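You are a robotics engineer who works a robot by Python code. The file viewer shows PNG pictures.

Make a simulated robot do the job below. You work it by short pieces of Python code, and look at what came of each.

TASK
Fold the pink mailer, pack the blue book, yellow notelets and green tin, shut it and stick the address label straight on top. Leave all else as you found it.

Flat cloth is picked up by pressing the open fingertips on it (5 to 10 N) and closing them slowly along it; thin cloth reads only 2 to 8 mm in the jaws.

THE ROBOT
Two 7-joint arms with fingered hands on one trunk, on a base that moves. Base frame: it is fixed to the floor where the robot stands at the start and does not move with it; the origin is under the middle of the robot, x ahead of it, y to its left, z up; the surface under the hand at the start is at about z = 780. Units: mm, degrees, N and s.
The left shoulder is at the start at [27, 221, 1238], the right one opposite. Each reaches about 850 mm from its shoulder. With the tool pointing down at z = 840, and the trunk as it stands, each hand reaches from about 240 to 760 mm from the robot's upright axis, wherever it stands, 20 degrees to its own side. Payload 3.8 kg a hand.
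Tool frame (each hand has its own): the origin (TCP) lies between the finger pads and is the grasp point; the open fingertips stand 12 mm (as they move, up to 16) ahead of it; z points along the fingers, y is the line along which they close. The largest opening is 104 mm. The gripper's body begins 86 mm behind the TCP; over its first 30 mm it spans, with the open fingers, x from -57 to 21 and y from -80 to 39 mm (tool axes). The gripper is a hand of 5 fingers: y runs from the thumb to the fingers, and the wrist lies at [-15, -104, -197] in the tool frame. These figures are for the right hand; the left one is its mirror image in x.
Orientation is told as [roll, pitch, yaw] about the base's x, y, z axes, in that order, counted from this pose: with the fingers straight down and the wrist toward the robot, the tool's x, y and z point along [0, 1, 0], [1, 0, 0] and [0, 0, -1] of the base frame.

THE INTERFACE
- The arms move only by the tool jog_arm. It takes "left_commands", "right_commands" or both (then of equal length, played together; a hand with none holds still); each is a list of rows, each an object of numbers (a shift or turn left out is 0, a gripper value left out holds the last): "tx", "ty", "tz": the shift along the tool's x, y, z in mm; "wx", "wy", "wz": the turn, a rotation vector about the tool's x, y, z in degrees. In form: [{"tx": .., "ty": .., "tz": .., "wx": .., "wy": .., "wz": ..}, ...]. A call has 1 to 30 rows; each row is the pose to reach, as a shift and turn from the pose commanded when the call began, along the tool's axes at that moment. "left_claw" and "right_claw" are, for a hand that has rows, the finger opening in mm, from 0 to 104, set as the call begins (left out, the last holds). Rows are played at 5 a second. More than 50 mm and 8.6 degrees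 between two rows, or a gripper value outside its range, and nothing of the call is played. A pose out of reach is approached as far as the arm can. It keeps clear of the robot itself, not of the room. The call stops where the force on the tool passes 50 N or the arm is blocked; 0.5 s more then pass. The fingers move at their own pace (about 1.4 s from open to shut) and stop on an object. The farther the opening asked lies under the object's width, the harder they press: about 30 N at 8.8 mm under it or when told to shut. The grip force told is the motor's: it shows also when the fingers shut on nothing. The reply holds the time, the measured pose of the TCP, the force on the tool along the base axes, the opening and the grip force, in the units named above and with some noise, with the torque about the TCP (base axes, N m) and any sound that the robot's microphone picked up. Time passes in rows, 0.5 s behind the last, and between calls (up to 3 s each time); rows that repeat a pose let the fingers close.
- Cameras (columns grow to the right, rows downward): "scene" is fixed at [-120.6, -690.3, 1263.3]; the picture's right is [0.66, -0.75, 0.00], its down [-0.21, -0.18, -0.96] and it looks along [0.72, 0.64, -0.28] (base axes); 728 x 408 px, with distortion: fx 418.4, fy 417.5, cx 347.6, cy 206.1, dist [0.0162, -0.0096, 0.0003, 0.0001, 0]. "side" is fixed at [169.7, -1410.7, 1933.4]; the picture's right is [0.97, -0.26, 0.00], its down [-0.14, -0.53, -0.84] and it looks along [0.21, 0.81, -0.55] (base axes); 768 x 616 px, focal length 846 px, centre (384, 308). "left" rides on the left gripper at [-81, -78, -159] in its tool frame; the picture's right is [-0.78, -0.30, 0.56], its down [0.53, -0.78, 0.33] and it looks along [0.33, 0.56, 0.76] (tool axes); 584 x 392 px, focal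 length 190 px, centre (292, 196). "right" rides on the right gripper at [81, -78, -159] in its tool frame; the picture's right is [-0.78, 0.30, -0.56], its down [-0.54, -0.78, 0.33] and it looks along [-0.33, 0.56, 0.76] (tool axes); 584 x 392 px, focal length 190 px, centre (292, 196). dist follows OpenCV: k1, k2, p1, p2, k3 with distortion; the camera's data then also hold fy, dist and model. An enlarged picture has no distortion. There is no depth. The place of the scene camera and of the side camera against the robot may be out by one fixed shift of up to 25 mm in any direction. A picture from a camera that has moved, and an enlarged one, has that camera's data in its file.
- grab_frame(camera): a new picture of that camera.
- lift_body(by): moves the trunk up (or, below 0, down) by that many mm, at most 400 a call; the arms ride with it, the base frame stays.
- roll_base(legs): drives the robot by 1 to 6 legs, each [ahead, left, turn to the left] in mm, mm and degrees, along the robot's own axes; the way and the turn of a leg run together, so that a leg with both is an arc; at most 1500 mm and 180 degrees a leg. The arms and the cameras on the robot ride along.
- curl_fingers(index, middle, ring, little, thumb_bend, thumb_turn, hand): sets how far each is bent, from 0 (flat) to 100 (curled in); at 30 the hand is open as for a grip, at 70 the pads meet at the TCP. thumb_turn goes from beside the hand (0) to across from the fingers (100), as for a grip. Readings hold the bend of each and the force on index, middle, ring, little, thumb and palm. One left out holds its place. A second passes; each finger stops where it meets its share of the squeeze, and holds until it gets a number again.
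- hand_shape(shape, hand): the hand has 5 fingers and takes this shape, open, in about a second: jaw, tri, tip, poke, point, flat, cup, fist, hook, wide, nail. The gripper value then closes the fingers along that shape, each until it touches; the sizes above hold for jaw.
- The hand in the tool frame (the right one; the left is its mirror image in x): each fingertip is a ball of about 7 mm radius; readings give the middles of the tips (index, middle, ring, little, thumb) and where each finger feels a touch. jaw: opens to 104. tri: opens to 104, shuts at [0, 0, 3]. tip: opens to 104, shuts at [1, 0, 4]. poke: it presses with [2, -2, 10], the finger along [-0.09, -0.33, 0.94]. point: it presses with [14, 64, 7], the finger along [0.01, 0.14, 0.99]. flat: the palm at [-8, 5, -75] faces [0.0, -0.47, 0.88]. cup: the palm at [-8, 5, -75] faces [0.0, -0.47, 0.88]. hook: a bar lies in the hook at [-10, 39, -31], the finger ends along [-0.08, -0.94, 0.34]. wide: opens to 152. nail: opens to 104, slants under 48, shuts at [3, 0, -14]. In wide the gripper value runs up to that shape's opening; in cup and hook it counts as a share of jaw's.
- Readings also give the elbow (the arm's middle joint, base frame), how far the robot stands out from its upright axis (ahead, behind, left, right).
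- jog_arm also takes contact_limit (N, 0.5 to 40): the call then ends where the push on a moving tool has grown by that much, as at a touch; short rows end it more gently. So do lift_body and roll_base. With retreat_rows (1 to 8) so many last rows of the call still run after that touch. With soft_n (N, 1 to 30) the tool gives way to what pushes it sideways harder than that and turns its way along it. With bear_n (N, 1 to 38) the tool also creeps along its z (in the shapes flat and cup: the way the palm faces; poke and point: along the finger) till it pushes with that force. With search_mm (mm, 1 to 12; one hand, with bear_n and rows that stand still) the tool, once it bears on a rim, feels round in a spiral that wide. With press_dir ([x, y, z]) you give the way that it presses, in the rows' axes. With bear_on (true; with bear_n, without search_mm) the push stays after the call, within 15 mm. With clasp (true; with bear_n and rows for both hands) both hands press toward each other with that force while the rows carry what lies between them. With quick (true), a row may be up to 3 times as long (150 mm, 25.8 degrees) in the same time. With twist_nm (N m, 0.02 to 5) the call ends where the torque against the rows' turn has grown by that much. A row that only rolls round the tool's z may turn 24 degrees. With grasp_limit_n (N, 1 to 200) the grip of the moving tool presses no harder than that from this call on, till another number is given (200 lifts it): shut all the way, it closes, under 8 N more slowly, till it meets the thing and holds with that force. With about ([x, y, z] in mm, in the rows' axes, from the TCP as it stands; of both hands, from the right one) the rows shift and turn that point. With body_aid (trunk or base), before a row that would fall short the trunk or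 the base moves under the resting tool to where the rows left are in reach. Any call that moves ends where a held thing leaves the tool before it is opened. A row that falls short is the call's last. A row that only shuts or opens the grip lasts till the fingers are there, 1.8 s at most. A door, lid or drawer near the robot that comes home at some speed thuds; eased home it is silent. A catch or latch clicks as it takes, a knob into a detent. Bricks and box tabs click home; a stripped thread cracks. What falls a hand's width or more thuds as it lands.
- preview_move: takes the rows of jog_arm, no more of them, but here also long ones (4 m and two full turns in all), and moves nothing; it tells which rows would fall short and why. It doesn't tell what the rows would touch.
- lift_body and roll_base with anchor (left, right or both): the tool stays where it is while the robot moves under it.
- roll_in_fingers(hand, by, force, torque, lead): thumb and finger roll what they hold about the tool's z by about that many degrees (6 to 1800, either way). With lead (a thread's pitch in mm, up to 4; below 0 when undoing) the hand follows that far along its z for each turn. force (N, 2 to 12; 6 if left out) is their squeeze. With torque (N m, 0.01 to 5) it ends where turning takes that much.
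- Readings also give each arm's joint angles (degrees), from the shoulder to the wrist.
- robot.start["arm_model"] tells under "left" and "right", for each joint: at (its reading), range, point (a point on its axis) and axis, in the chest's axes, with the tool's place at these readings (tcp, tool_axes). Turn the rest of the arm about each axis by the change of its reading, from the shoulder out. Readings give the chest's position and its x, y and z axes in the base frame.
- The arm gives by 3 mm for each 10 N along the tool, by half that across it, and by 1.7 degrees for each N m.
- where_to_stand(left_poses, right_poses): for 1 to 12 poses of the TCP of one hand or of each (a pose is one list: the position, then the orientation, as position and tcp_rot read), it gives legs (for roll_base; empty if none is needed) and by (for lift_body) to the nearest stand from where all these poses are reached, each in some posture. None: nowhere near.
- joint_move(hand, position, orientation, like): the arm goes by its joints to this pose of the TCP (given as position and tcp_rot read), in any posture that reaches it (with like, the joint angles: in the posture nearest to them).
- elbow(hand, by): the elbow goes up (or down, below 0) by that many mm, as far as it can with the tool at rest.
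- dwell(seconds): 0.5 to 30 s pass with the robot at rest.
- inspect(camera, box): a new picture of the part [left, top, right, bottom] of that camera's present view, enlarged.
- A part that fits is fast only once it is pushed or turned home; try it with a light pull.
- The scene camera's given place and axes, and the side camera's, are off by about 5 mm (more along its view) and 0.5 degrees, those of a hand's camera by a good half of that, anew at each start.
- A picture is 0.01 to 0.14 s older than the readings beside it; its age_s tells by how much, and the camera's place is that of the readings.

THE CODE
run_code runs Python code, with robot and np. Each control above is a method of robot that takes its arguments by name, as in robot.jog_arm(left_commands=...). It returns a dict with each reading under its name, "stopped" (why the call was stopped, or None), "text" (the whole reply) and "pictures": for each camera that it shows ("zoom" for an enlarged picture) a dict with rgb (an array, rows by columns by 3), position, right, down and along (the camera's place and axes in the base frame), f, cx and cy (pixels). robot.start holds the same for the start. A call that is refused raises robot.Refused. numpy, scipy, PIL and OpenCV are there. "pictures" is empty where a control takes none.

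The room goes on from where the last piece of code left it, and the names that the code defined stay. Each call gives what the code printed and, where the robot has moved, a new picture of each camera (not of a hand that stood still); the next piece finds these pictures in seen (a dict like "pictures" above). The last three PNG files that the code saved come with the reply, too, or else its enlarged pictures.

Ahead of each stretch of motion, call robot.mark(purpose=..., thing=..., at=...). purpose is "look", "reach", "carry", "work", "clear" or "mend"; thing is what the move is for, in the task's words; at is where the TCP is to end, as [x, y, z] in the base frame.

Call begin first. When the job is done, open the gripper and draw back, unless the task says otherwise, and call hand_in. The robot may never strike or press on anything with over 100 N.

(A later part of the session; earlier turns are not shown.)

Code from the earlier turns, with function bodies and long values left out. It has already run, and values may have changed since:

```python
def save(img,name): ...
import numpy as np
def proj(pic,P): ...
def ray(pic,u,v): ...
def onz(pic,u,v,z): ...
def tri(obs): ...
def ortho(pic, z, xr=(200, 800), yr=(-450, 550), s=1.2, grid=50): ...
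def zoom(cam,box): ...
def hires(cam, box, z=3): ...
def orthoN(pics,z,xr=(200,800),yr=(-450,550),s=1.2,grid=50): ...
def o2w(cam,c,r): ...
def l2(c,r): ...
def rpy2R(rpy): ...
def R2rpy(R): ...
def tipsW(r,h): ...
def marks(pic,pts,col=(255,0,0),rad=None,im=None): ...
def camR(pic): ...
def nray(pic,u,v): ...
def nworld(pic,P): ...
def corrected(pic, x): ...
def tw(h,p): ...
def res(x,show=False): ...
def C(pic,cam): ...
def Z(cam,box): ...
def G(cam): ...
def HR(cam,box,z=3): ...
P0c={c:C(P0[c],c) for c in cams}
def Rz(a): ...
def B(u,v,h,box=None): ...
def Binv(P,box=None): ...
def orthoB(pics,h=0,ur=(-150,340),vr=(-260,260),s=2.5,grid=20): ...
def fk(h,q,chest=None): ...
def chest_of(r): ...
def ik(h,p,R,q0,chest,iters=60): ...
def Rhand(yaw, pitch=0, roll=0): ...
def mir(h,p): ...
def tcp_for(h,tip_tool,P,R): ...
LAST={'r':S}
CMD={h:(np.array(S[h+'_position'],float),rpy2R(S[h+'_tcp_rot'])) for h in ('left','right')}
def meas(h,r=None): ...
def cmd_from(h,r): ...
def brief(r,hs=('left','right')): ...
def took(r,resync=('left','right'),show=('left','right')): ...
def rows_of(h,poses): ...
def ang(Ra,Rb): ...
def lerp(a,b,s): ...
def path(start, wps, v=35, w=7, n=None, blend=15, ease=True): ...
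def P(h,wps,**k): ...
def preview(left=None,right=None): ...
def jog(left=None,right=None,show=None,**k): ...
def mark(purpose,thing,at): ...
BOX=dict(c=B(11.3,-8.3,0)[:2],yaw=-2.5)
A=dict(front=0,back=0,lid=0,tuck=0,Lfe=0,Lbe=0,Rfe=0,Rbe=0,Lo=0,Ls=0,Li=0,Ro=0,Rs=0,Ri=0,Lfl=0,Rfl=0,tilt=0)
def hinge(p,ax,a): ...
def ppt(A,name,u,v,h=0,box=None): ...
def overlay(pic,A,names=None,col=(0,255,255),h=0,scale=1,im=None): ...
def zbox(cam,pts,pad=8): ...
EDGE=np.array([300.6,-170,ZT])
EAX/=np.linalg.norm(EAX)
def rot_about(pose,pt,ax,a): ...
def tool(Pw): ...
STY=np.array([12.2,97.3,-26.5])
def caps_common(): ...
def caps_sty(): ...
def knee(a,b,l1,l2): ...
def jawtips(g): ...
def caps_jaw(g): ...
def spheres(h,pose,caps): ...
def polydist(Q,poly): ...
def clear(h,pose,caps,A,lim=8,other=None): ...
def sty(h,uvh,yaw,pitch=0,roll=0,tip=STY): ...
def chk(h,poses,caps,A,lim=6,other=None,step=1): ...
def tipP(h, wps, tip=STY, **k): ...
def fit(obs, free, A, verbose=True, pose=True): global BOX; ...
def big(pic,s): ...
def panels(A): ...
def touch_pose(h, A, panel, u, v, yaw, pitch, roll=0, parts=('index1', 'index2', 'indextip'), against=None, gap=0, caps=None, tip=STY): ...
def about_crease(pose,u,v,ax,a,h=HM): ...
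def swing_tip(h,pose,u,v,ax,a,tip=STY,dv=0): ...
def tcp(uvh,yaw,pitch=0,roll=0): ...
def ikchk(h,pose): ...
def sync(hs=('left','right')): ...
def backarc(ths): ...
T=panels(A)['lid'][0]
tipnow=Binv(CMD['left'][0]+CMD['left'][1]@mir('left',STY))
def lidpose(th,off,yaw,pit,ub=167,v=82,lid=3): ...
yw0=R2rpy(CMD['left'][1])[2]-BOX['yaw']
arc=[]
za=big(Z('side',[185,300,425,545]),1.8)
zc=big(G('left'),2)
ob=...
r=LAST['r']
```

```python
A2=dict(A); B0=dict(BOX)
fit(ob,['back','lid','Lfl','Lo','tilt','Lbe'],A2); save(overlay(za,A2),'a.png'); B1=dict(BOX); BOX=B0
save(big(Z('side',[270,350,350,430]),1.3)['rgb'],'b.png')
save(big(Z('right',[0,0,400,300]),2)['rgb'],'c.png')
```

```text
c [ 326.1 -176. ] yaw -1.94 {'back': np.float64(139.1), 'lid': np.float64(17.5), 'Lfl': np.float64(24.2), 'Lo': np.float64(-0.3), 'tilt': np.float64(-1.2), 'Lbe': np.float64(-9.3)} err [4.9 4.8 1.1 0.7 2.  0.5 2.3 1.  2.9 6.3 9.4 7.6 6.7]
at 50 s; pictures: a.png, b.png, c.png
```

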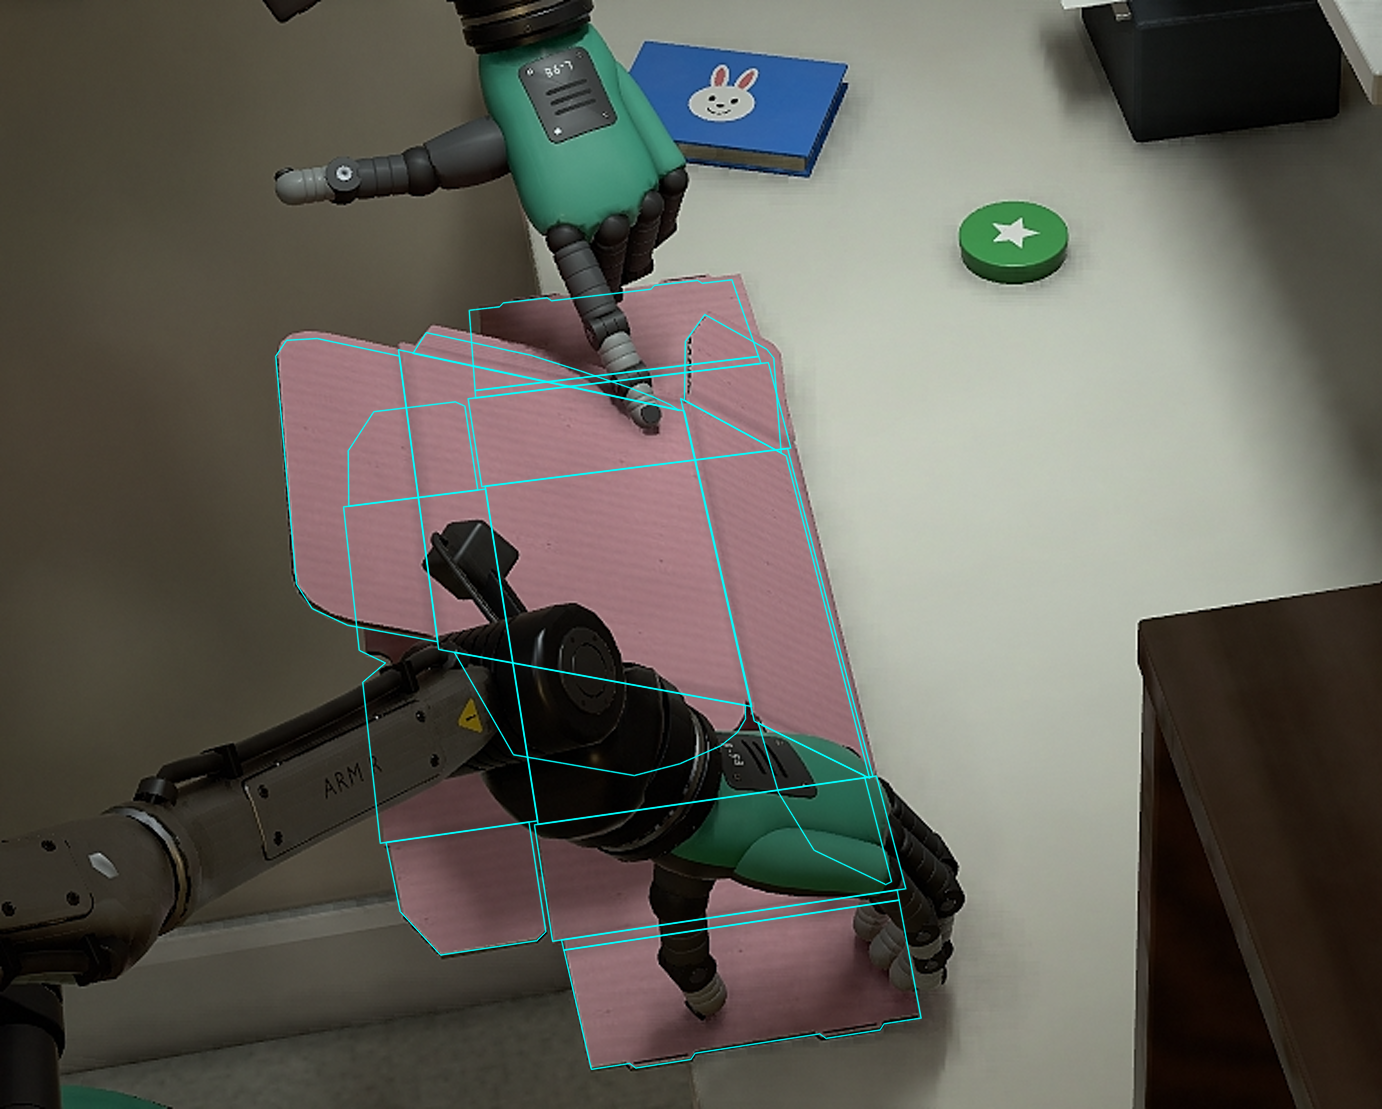

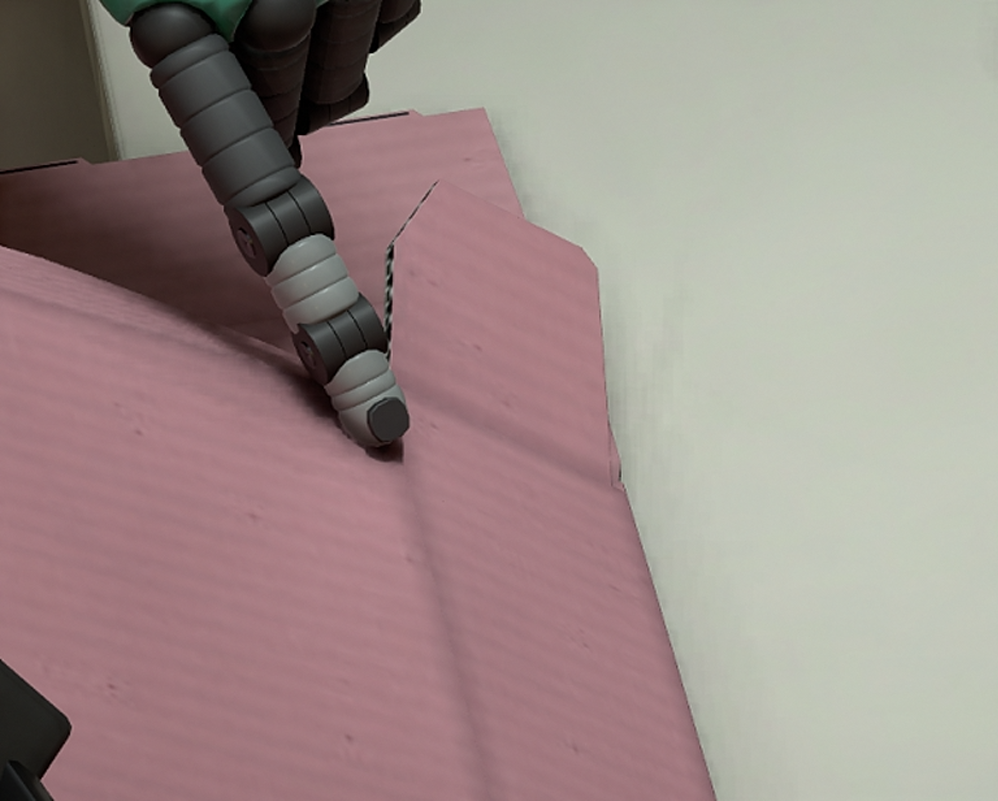

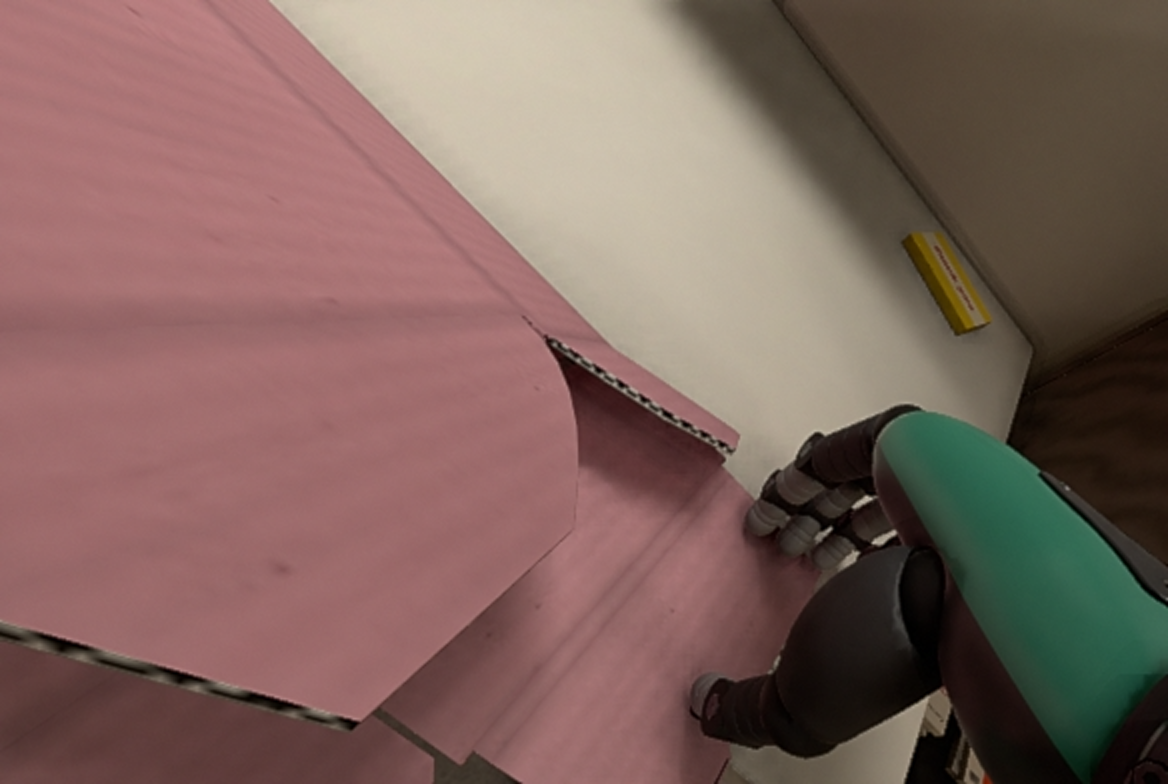

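```python
za=big(Z('side',[185,300,425,545]),1.8); save(za['rgb'],'a.png')
zc=big(G('left'),2); save(zc['rgb'],'c.png')
r=robot.grab_frame(camera='side'); print(r['text'])
```

```text
taken
at 50 s; pictures: a.png, c.png
```

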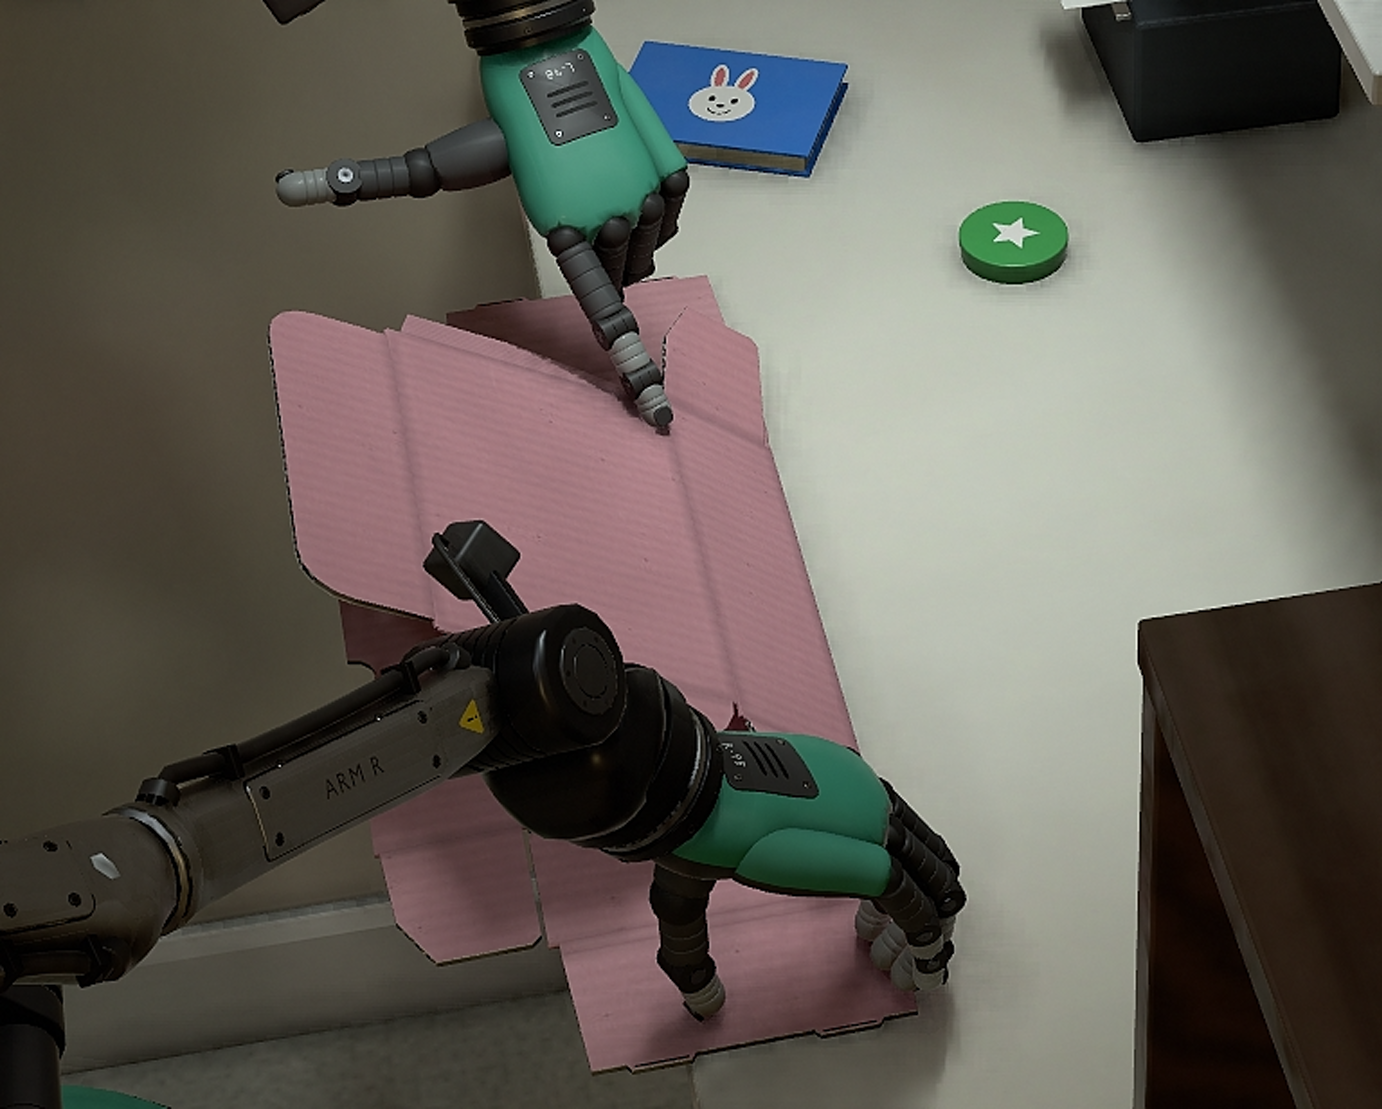

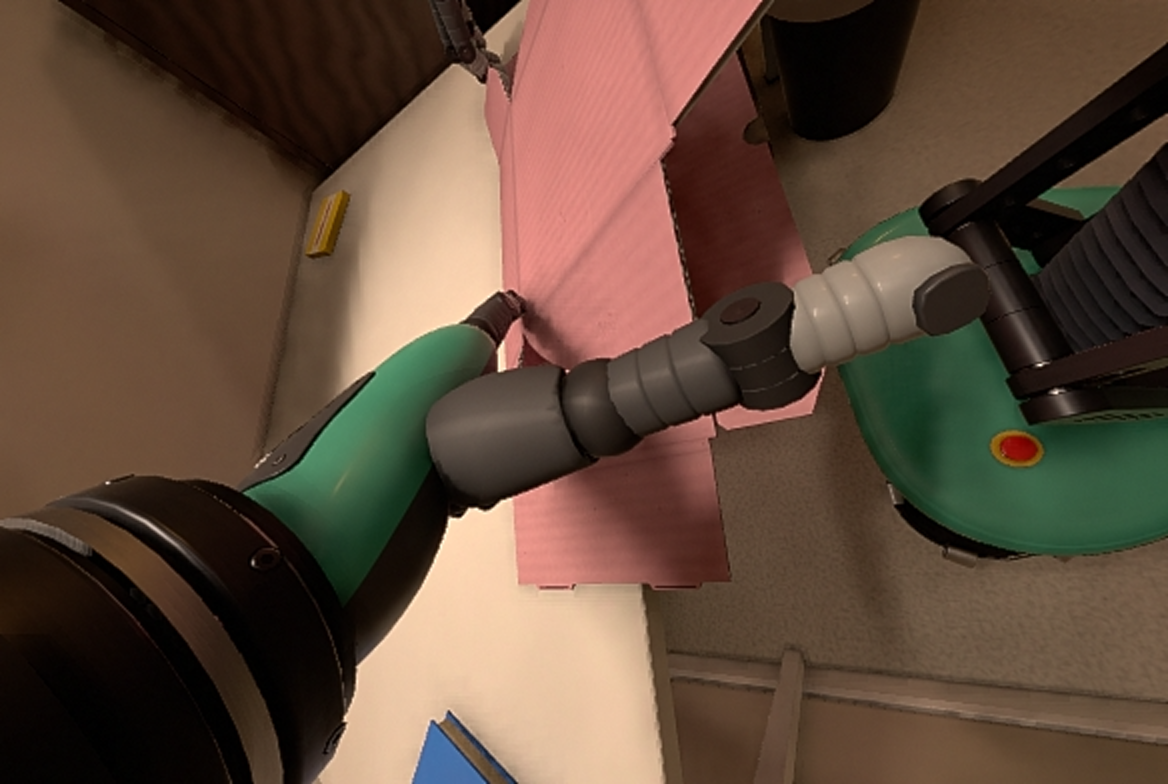

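```python
ob=[(za,446,313,'Li',-63.5,238.8,0),(za,707,276,'Li',63.5,238.8,0),(za,593,1072,'Ri',-63.5,-238.8,0),(za,917,1011,'Ri',63.5,-238.8,0),(za,376,856,'front',-132.3,-105.3,0),
(za,386,331,'lid',266,96.5,-3),(za,408,316,'Lfl',241,150.5,-3),(za,688,308,'Lbe',114,169.5,-3),(za,735,704,'lid',131.7,-96.5,-3),
(zc,731,581,'Li',-63.5,238.8,0),(zc,519,582,'Li',63.5,238.8,0),(zc,675,138,'lid',266,96.5,-3)]
fit(ob,['back','lid','Lfl','Lbe'],A)
print('edge u',[Binv(EDGE+EAX*s)[:2].round(1) for s in (-220,0,220)])
save(overlay(za,A),'a.png')
sync(('left',)); T=panels(A)['lid'][0]; tipnow=Binv(CMD['left'][0]+CMD['left'][1]@mir('left',STY)); print('tip',tipnow,'in lid frame',((tipnow-T[:3,3])@T[:3,:3]).round(1))
```

```text
c [ 320.8 -174.4] yaw -0.63 {'back': np.float64(142.7), 'lid': np.float64(7.6), 'Lfl': np.float64(23.4), 'Lbe': np.float64(-13.0)} err [0.2 0.9 0.8 1.2 2.3 0.4 0.9 1.  1.3 1.4 1.3 1.6]
edge u [array([ -24.2, -215.8]), array([-20.3,   4.2]), array([-16.3, 224.2])]
tip [ 7.41678148 82.46914875 43.14985621] in lid frame [145.2  82.5  -1.5]
at 50 s; pictures: scene, side, a.png
```

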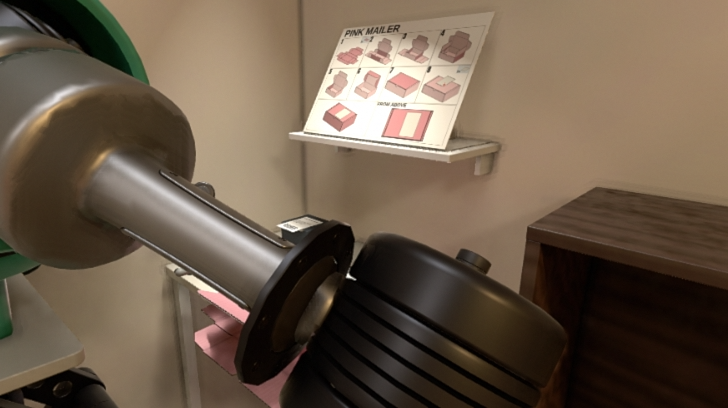

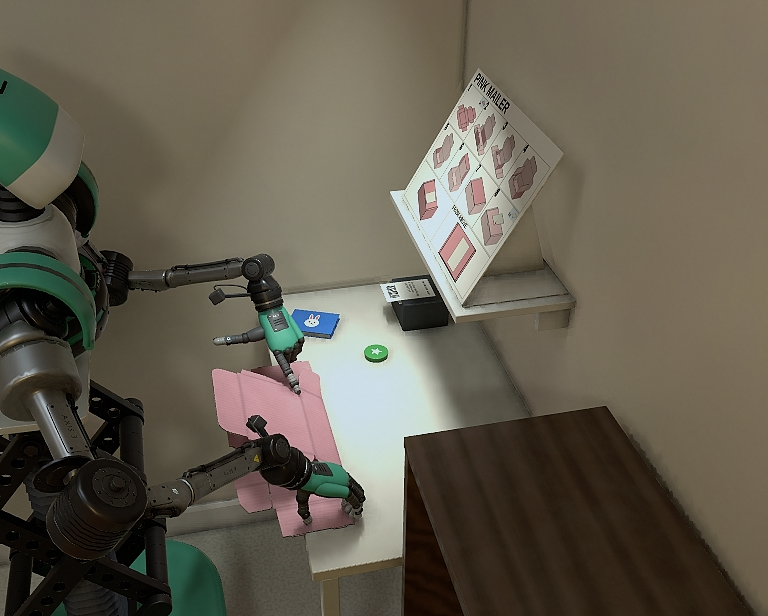

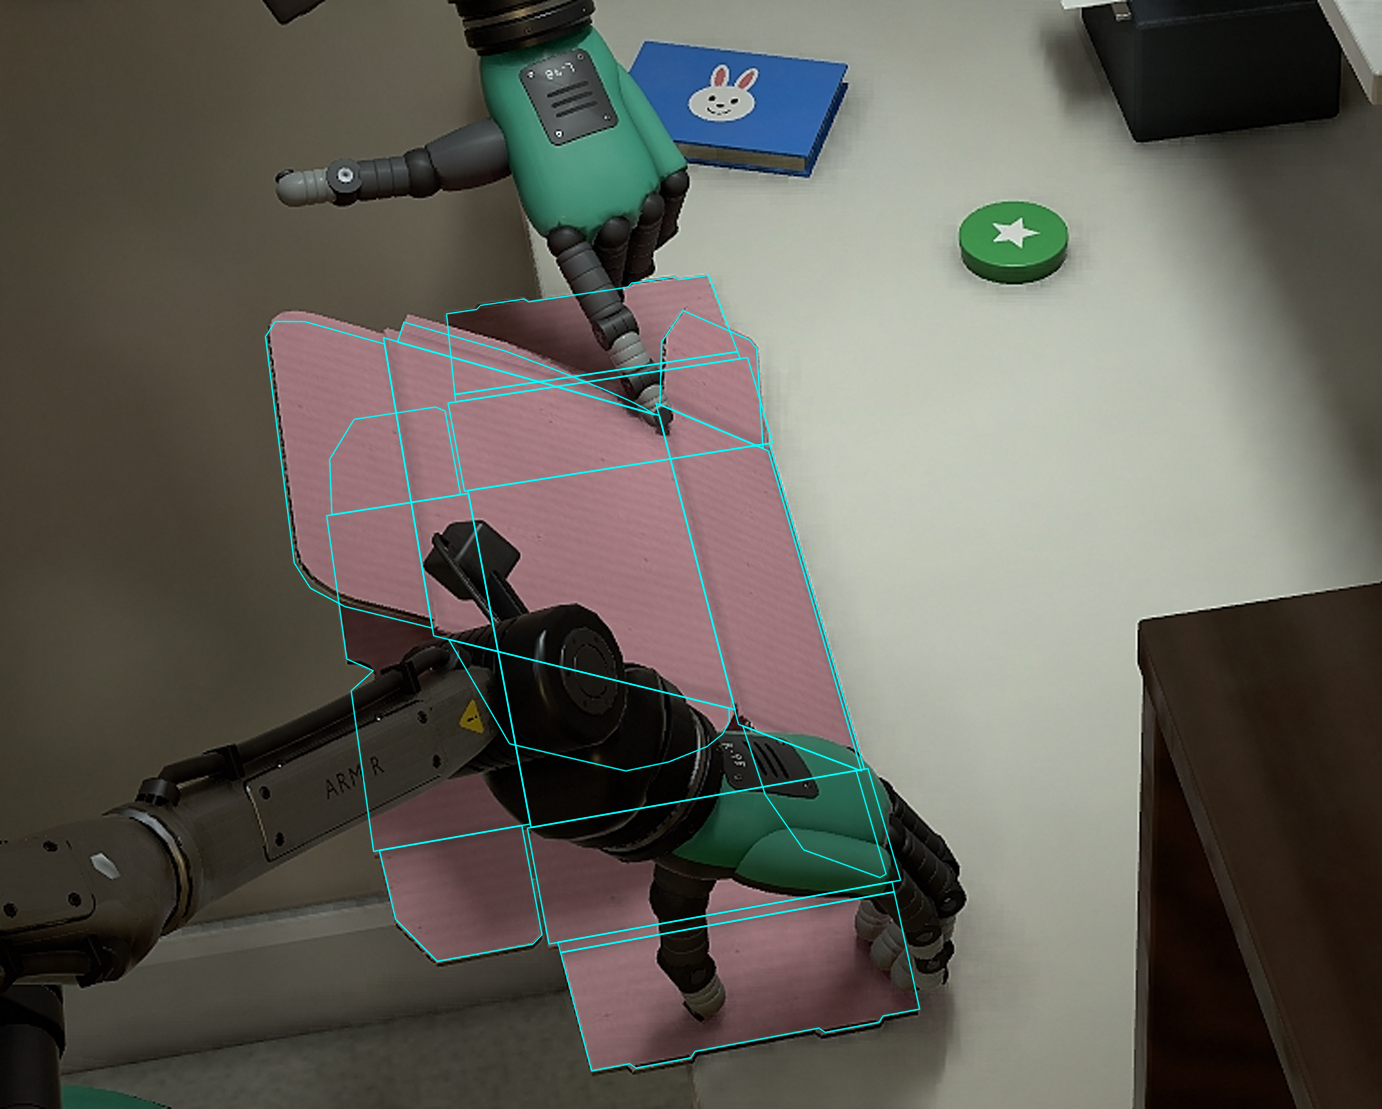

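```python
yw0=R2rpy(CMD['left'][1])[2]-BOX['yaw']
ths=(138,129,117,104,92,80,70,63,60)
arc=[]
for th in ths:
    s=min(1,(143-th)/40); s3=max(0,(95-th)/35)
    arc.append(lidpose(th,-3-8*s-8*s3,yw0-8*s+10*s3,8-10*s,ub=146+16*s,v=83,lid=7*(1-s)))
preview(left=arc)
mark('clear','pink mailer back wall',arc[-1][0])
r=jog(left=arc,show=('left','right'))
r=took(robot.dwell(seconds=0.5),resync=(),show=('left',)); print(r['left_mean force'])
A.update(back=75,lid=3,Lbe=0)
za=big(Z('side',[205,300,445,545]),1.8); save(overlay(za,A),'a.png')
zc=big(G('left'),2); save(overlay(zc,A),'c.png')
```

```text
preview: every row is in reach
left fingertips at the last pose, as now bent (base frame): [[461.0, -92.0, 855.0], [435.0, 12.0, 883.0], [448.0, 20.0, 888.0], [459.0, 24.0, 892.0], [311.0, 10.0, 913.0]]
t 52.6 stopped: None
  left p [427.2, -0.4, 824.9] uvh [104.5 175.2  41.3] rot [-0.3, -2.1, -70.2] F [0.2, -0.1, -0.3] gap 169.2 grip 0.0 ff [0.0, 0.0, 0.0, 0.0, 0.1, 0.1] q [31, 18, -18, 75, 57, -77, -60]
  right p [337.6, -388.9, 794.5] uvh [  19.1 -214.3   10.9] rot [-0.1, -0.2, 11.8] F [0.0, -2.0, 19.2] gap 58.8 grip 0.1 ff [1.0, 5.6, 0.0, 0.1, 13.2, 0.0] q [38, 68, -70, 111, 27, -40, 54]
  | left joints allow a turn about the tool's z of: [60.0, -120.0]
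t 53.1 stopped: None
  left p [427.1, -0.2, 824.9] uvh [104.4 175.4  41.3] rot [-0.2, -2.1, -70.2] F [-0.1, 0.4, -0.1] gap 169.2 grip 0.0 ff [0.0, 0.0, 0.0, 0.0, 0.0, 0.0] q [31, 18, -18, 75, 57, -77, -60]
[-0.49, 0.12, 0.28]
at 53 s; pictures: scene, left, side, a.png, c.png
```

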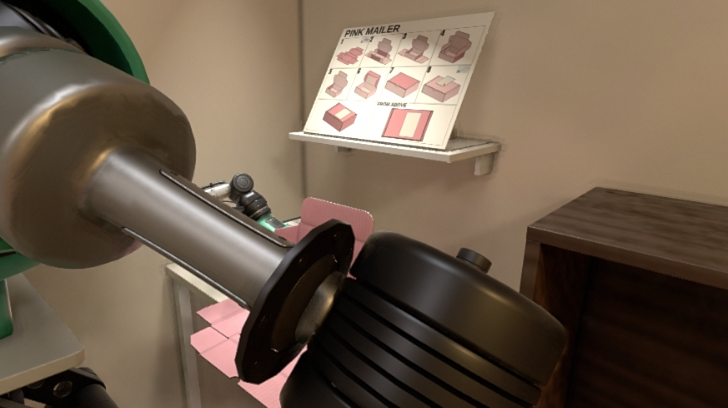

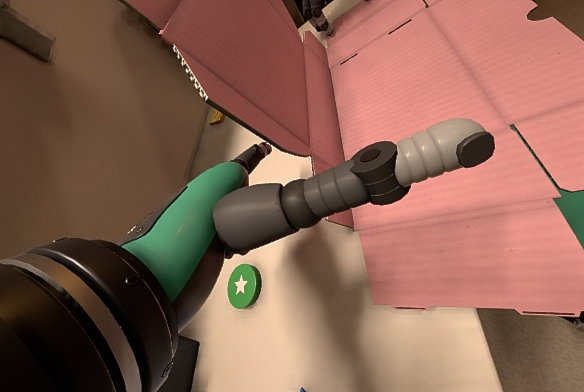

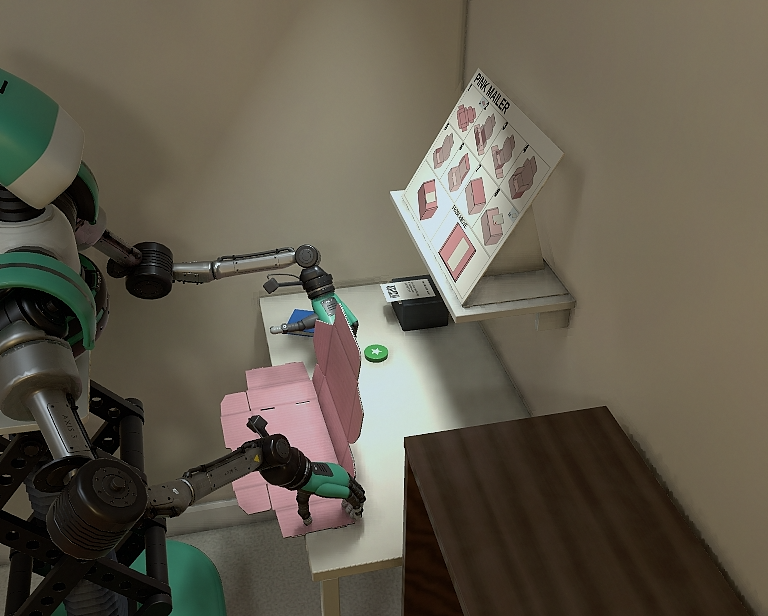

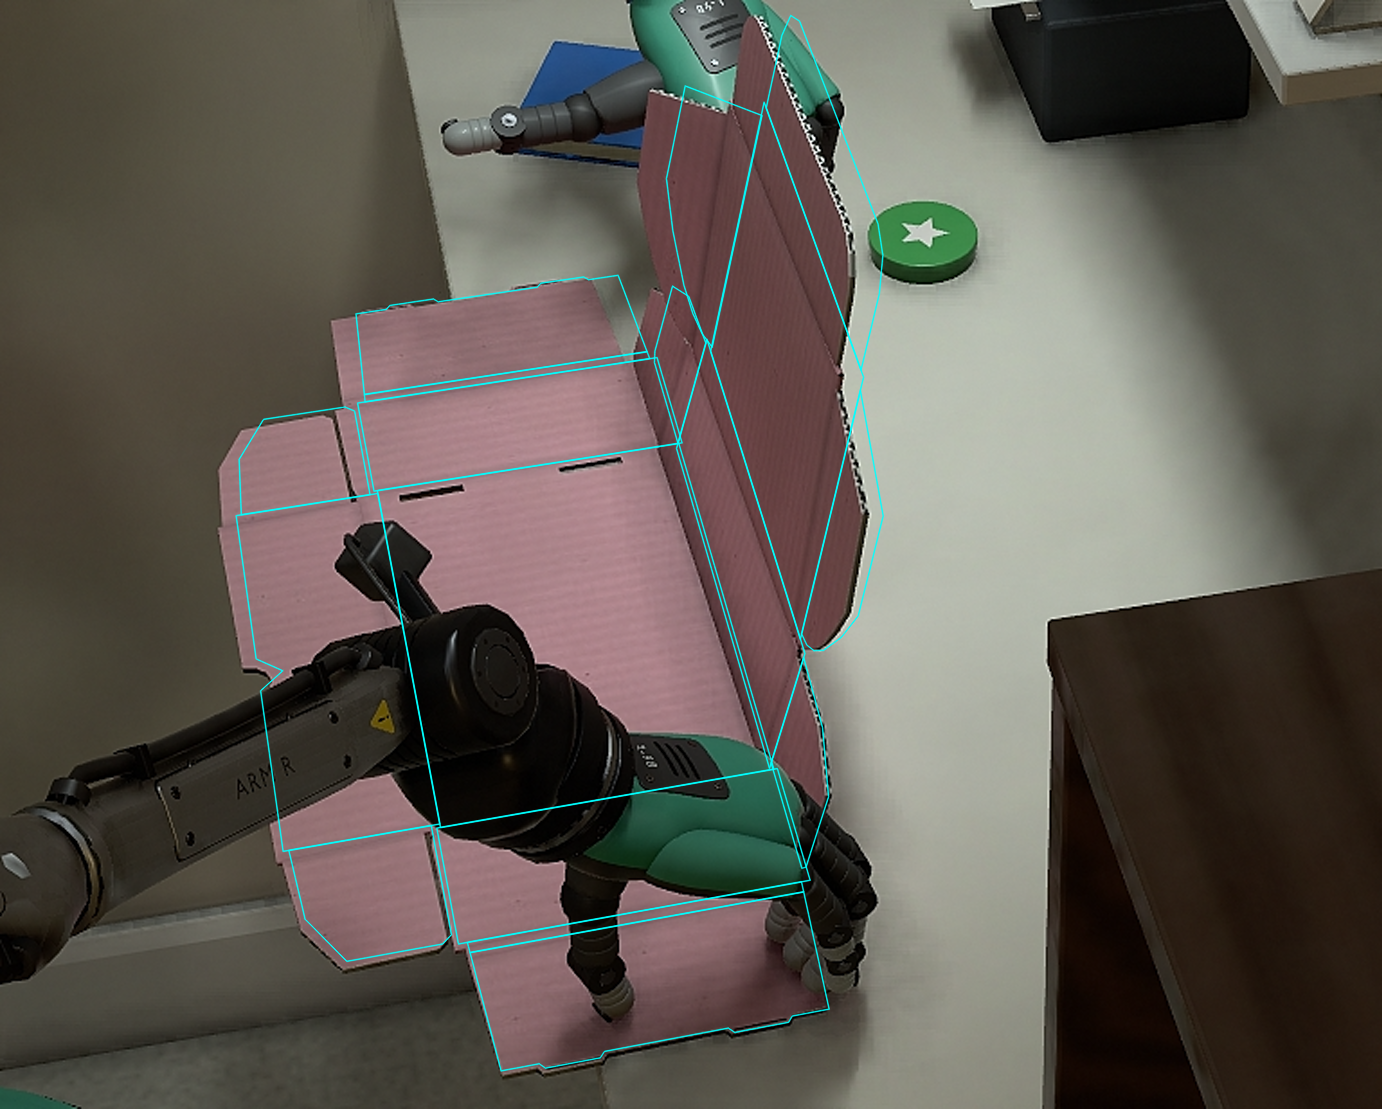

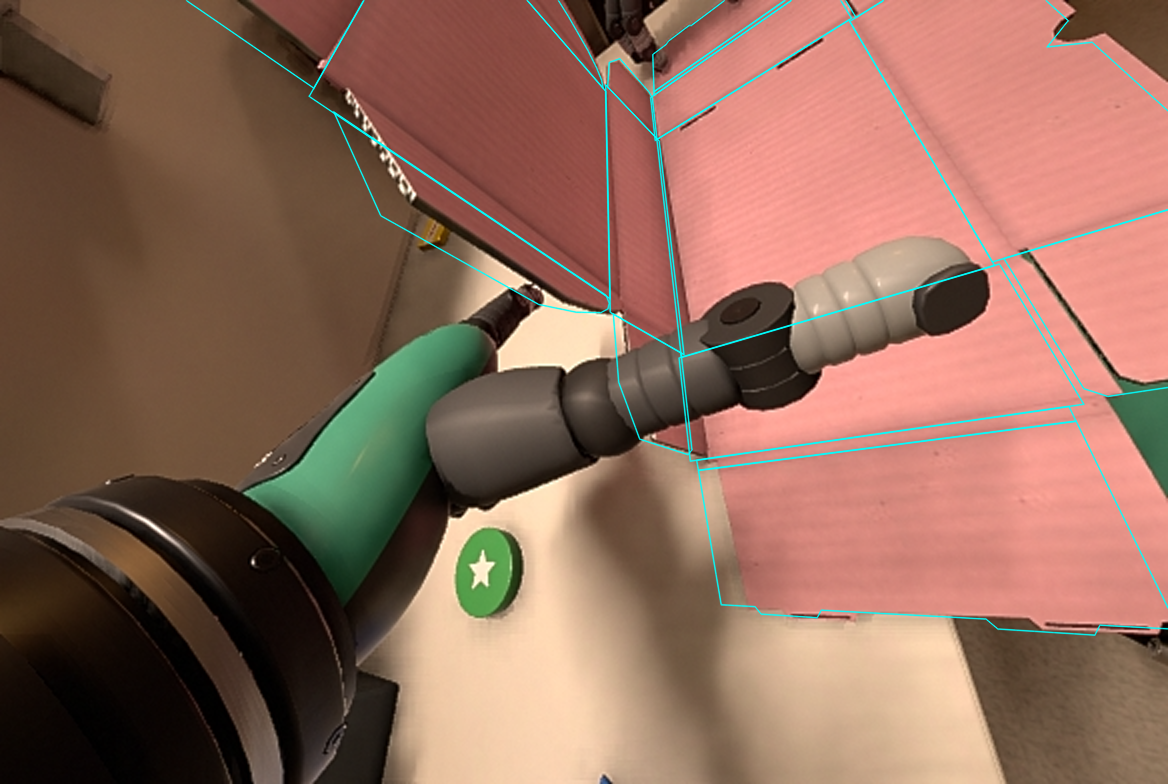

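```python
ob=[(za,331,321,'Li',-63.5,238.8,0),(za,591,278,'Li',63.5,238.8,0),(za,504,1075,'Ri',-63.5,-238.8,0),(za,829,1005,'Ri',63.5,-238.8,0),(za,219,528,'front',-132.3,105.3,0),(za,275,863,'front',-132.3,-105.3,0),
(za,836,370,'lid',266,-96.5,0),(za,649,91,'Lfl',241,150.5,0),(za,637,183,'Lfl',191,150.5,0),(za,863,514,'Rfl',241,-150.5,0),(za,652,290,'Lbe',114,169.5,0),(za,688,341,'back',131.7,105.3,0),(za,797,646,'back',131.7,-105.3,0),
(zc,747,603,'Li',63.5,238.8,0),(zc,323,62,'lid',266,96.5,0),(zc,414,199,'Lfl',241,150.5,0)]
fit(ob,['back','lid','Lfl','Lbe'],A)
print('edge u',[Binv(EDGE+EAX*s)[:2].round(1) for s in (-220,0,220)])
save(overlay(za,A),'a.png')
```

```text
c [ 314.9 -175.3] yaw 0.96 {'back': np.float64(74.6), 'lid': np.float64(6.5), 'Lfl': np.float64(22.9), 'Lbe': np.float64(-0.9)} err [0.3 0.6 0.2 0.8 1.6 1.2 2.1 1.2 0.8 0.3 1.1 0.5 2.4 2.  1.1 2.1]
edge u [array([ -24.3, -214.2]), array([-14.3,   5.6]), array([ -4.2, 225.3])]
at 53 s; pictures: a.png
```

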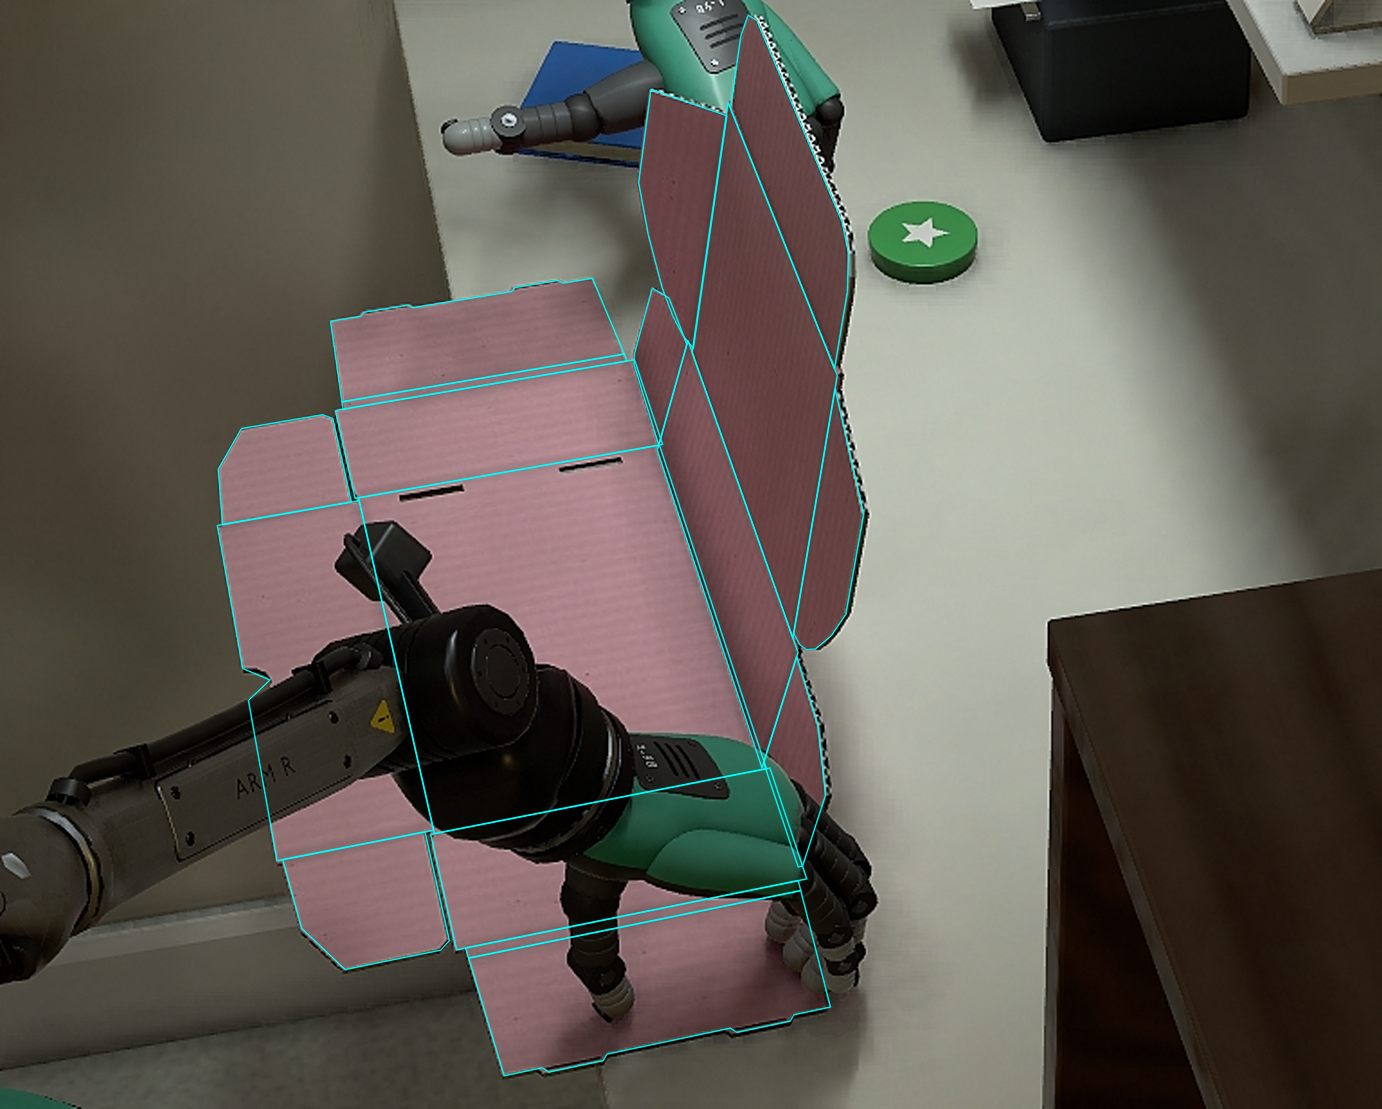

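```python
A.update(Lbe=0)
BOXsave=dict(BOX)
HB=tcp((10,-50,11.3),88,0)
print('hold',ikchk('right',HB),{k:v for k,v in clear('right',HB,caps_jaw(50),dict(A,front=150),lim=15).items() if k[1] not in('base','table')})
BOX=dict(c=np.array([336,-175.]),yaw=-1.5)
def frontarc(ths,v=78,yaw=-45):
    out=[]
    for th in ths:
        s=min(1,th/150); Ai=dict(A,front=th)
        out.append(touch_pose('left',Ai,'front',-69-51,v,yaw,-8+22*s**1.5,gap=0))
    return out
for yaw in (-35,-45,-55):
    arc=frontarc([0,20,45,70,95,120,140,152],yaw=yaw)
    print(yaw,[ikchk('left',a)[0] for a in arc[::3]])
    N,Pt,Rr=spheres('left',arc[0],caps_sty()); print({n:Pt[N==n][-1 if n!='cam' else 0].round(0).tolist() for n in ('cam','thumb','wrist')})
    chk('left',arc,caps_sty(),[dict(A,front=t) for t in [0,20,45,70,95,120,140,152]],lim=5,other=('right',tcp((10,-50,11.3),88,0),caps_jaw(50)))
    preview(left=[sty('left',(-100,200,120),-50,0)]+arc)
BOX=BOXsave
g=G('side'); print('scissor',tri([(P0c['side'],405/2,1085/2),(P0c['scene'],355/2,755/2)]))
```

```text
hold ([50.0, 44.0, -74.0, 90.0, 91.0, -51.0, -57.0], 0.0, 0.0) {('thumb1', 'front'): 10.5, ('index2', 'front'): 10.8, ('littletip', 'back'): 13.8}
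-35 [[-36.0, 24.0, -16.0, 121.0, 21.0, -32.0, -20.0], [-27.0, 32.0, -19.0, 134.0, 17.0, -55.0, -3.0], [0.0, 33.0, -30.0, 125.0, 25.0, -77.0, 5.0]]
{'cam': [15.0, -31.0, 880.0], 'thumb': [40.0, -80.0, 804.0], 'wrist': [55.0, 61.0, 903.0]}
0 {'index2|front': -0.1}
1 {'index2|front': -0.4, 'indextip|front': 4.0}
2 {'indextip|front': 0.0, 'index2|front': 0.4}
3 {'indextip|front': 0.0, 'index2|front': 4.0}
4 {'indextip|front': -0.0}
5 {'indextip|front': 0.0}
6 {'indextip|front': -0.0}
7 {'indextip|front': -0.0}
preview: every row is in reach
left fingertips at the last pose, as now bent (base frame): [[311.0, -94.0, 812.0], [249.0, -23.0, 868.0], [257.0, -10.0, 874.0], [265.0, -1.0, 878.0], [155.0, -99.0, 909.0]]
-45 [[-31.0, 29.0, -15.0, 118.0, 39.0, -36.0, -36.0], [-23.0, 34.0, -16.0, 131.0, 32.0, -56.0, -17.0], [5.0, 37.0, -30.0, 121.0, 35.0, -75.0, -5.0]]
{'cam': [29.0, 3.0, 878.0], 'thumb': [45.0, -49.0, 802.0], 'wrist': [84.0, 87.0, 901.0]}
0 {'index2|front': -0.2, 'index1|front': 3.5, 'index2|Lfe': 3.9}
1 {'index2|front': -0.4}
2 {'index2|front': -0.4, 'indextip|front': 0.0}
3 {'indextip|front': 0.0, 'index2|front': 2.9}
4 {'indextip|front': -0.0}
5 {'indextip|front': 0.0}
6 {'indextip|front': -0.0}
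7 {'indextip|front': -0.0}
preview: left hand would fall short: row 2 (row 2: the arm would meet the robot's body; short by 5.0 mm and 0.0 degrees; another posture of the arm reaches the last pose; with body_aid the robot looks for a place from which the rows are in reach)
left fingertips at the last pose, as now bent (base frame): [[311.0, -94.0, 812.0], [263.0, -14.0, 869.0], [272.0, -2.0, 874.0], [282.0, 6.0, 878.0], [156.0, -72.0, 909.0]]
-55 [[-25.0, 31.0, -15.0, 113.0, 54.0, -42.0, -51.0], [-17.0, 37.0, -16.0, 126.0, 44.0, -59.0, -30.0], [10.0, 39.0, -32.0, 117.0, 44.0, -74.0, -16.0]]
{'cam': [48.0, 34.0, 874.0], 'thumb': [55.0, -20.0, 798.0], 'wrist': [118.0, 107.0, 897.0]}
0 {'index2|front': -0.1, 'index1|front': 0.1, 'index1|Lfe': 1.5, 'index2|Lfe': 1.6}
1 {'index2|front': -0.1, 'index2|Lfe': 3.5, 'index1|front': 4.8}
2 {'index2|front': -0.3, 'indextip|front': 1.5}
3 {'indextip|front': 0.0, 'index2|front': 1.7}
4 {'indextip|front': -0.0, 'index2|front': 4.7}
5 {'indextip|front': 0.0}
6 {'indextip|front': -0.0}
7 {'indextip|front': -0.0}
preview: every row is in reach
left fingertips at the last pose, as now bent (base frame): [[312.0, -94.0, 812.0], [278.0, -6.0, 869.0], [290.0, 3.0, 874.0], [300.0, 9.0, 878.0], [163.0, -45.0, 909.0]]
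scissor (array([  81.76121714, -367.06995957,  883.68343243]), [94.1, 94.1])
at 53 s; pictures: scene, side
```

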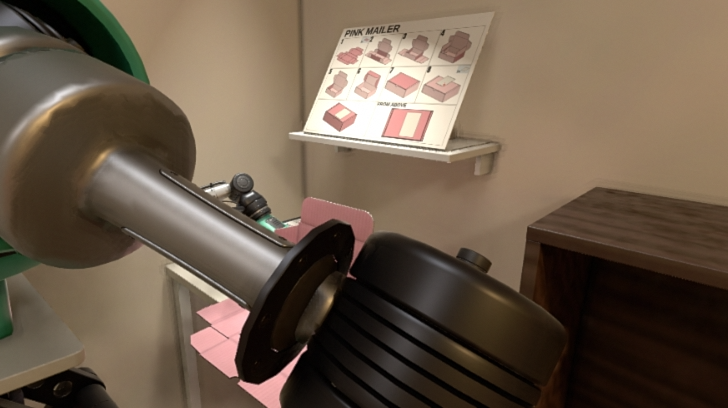

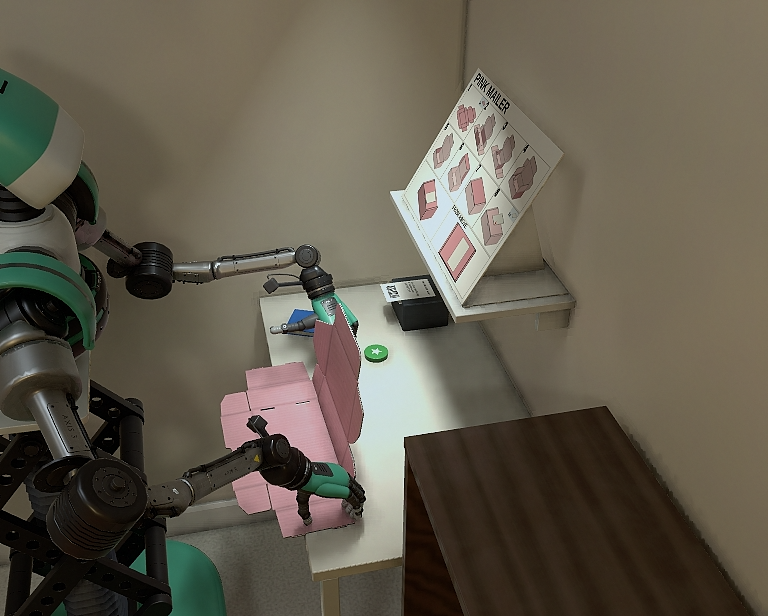

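```python
def ony(pic,u,v,y):
    o,d=ray(pic,u,v); return o+d*(y-o[1])/d[1]
print('near joint',tri([(P0c['scene'],165,383),(P0c['side'],190/2,1000/2)]))
for px in [(405,1085),(205,780),(62,922),(140,1145),(305,1205)]:
    print(px,ony(P0c['side'],px[0]/2,px[1]/2,-110).round(0))
for px in [(165,383),(55,335)]: print(px,ony(P0c['scene'],*px,-110).round(0))
save(big(Z('side',[0,340,260,616]),1.3)['rgb'],'a.png')
```

```text
near joint (array([ -18.66206424, -461.14673036, 1031.35764216]), [27.5, 27.5])
(405, 1085) [ 106. -110.  470.]
(205, 780) [ -23. -110.  923.]
(62, 922) [-178. -110.  781.]
(140, 1145) [-171. -110.  457.]
(305, 1205) [ -23. -110.  309.]
(165, 383) [ 101. -110.  790.]
(55, 335) [ -24. -110.  939.]
at 53 s; pictures: a.png
```

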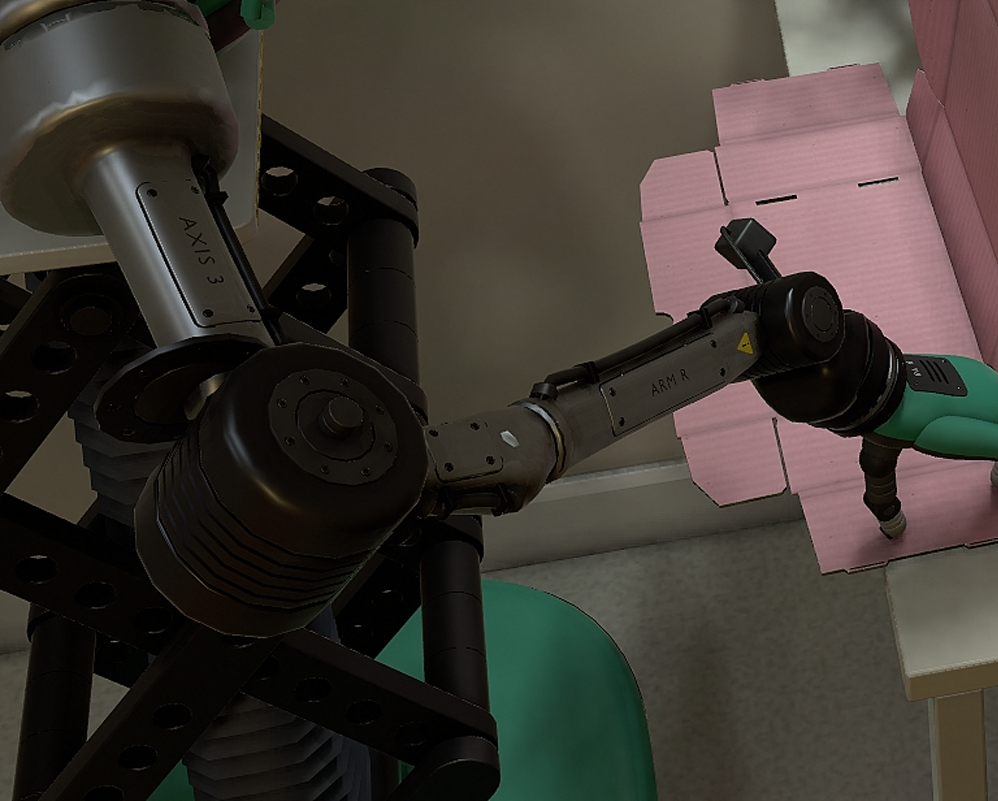

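```python
sync()
HB=tcp((8,-50,11.3),88,-1)
pr=P('right',[(meas('right')[0]+[-4,0,25],CMD['right'][1]),tcp((0,-120,45),55,0),tcp((8,-55,32),84,-1),(HB[0]+[0,0,8],HB[1])],v=30,w=7.5,blend=18)
pl_=tipP('left',[sty('left',(135,178,85),-66,-2),sty('left',(60,200,95),-58,-2),sty('left',(-70,170,90),-48,-4)],n=len(pr),blend=30)
chk('right',pr,caps_jaw(55),A,lim=5); print('--'); chk('left',pl_,caps_sty(),A,lim=6); print(len(pr))
preview(left=pl_,right=pr)
```

```text
0 {'middletip|Ri': 4.7, 'thumbtip|Ri': 4.8}
--
13
preview: every row is in reach
left fingertips at the last pose, as now bent (base frame): [[242.0, -5.0, 872.0], [186.0, 86.0, 898.0], [195.0, 99.0, 902.0], [203.0, 107.0, 906.0], [72.0, 37.0, 927.0]]
right fingertips at the last pose, as now bent (base frame): [[318.0, -189.0, 799.0], [335.0, -189.0, 799.0], [351.0, -189.0, 803.0], [366.0, -187.0, 815.0], [323.0, -262.0, 799.0]]
at 53 s; pictures: scene, side
```

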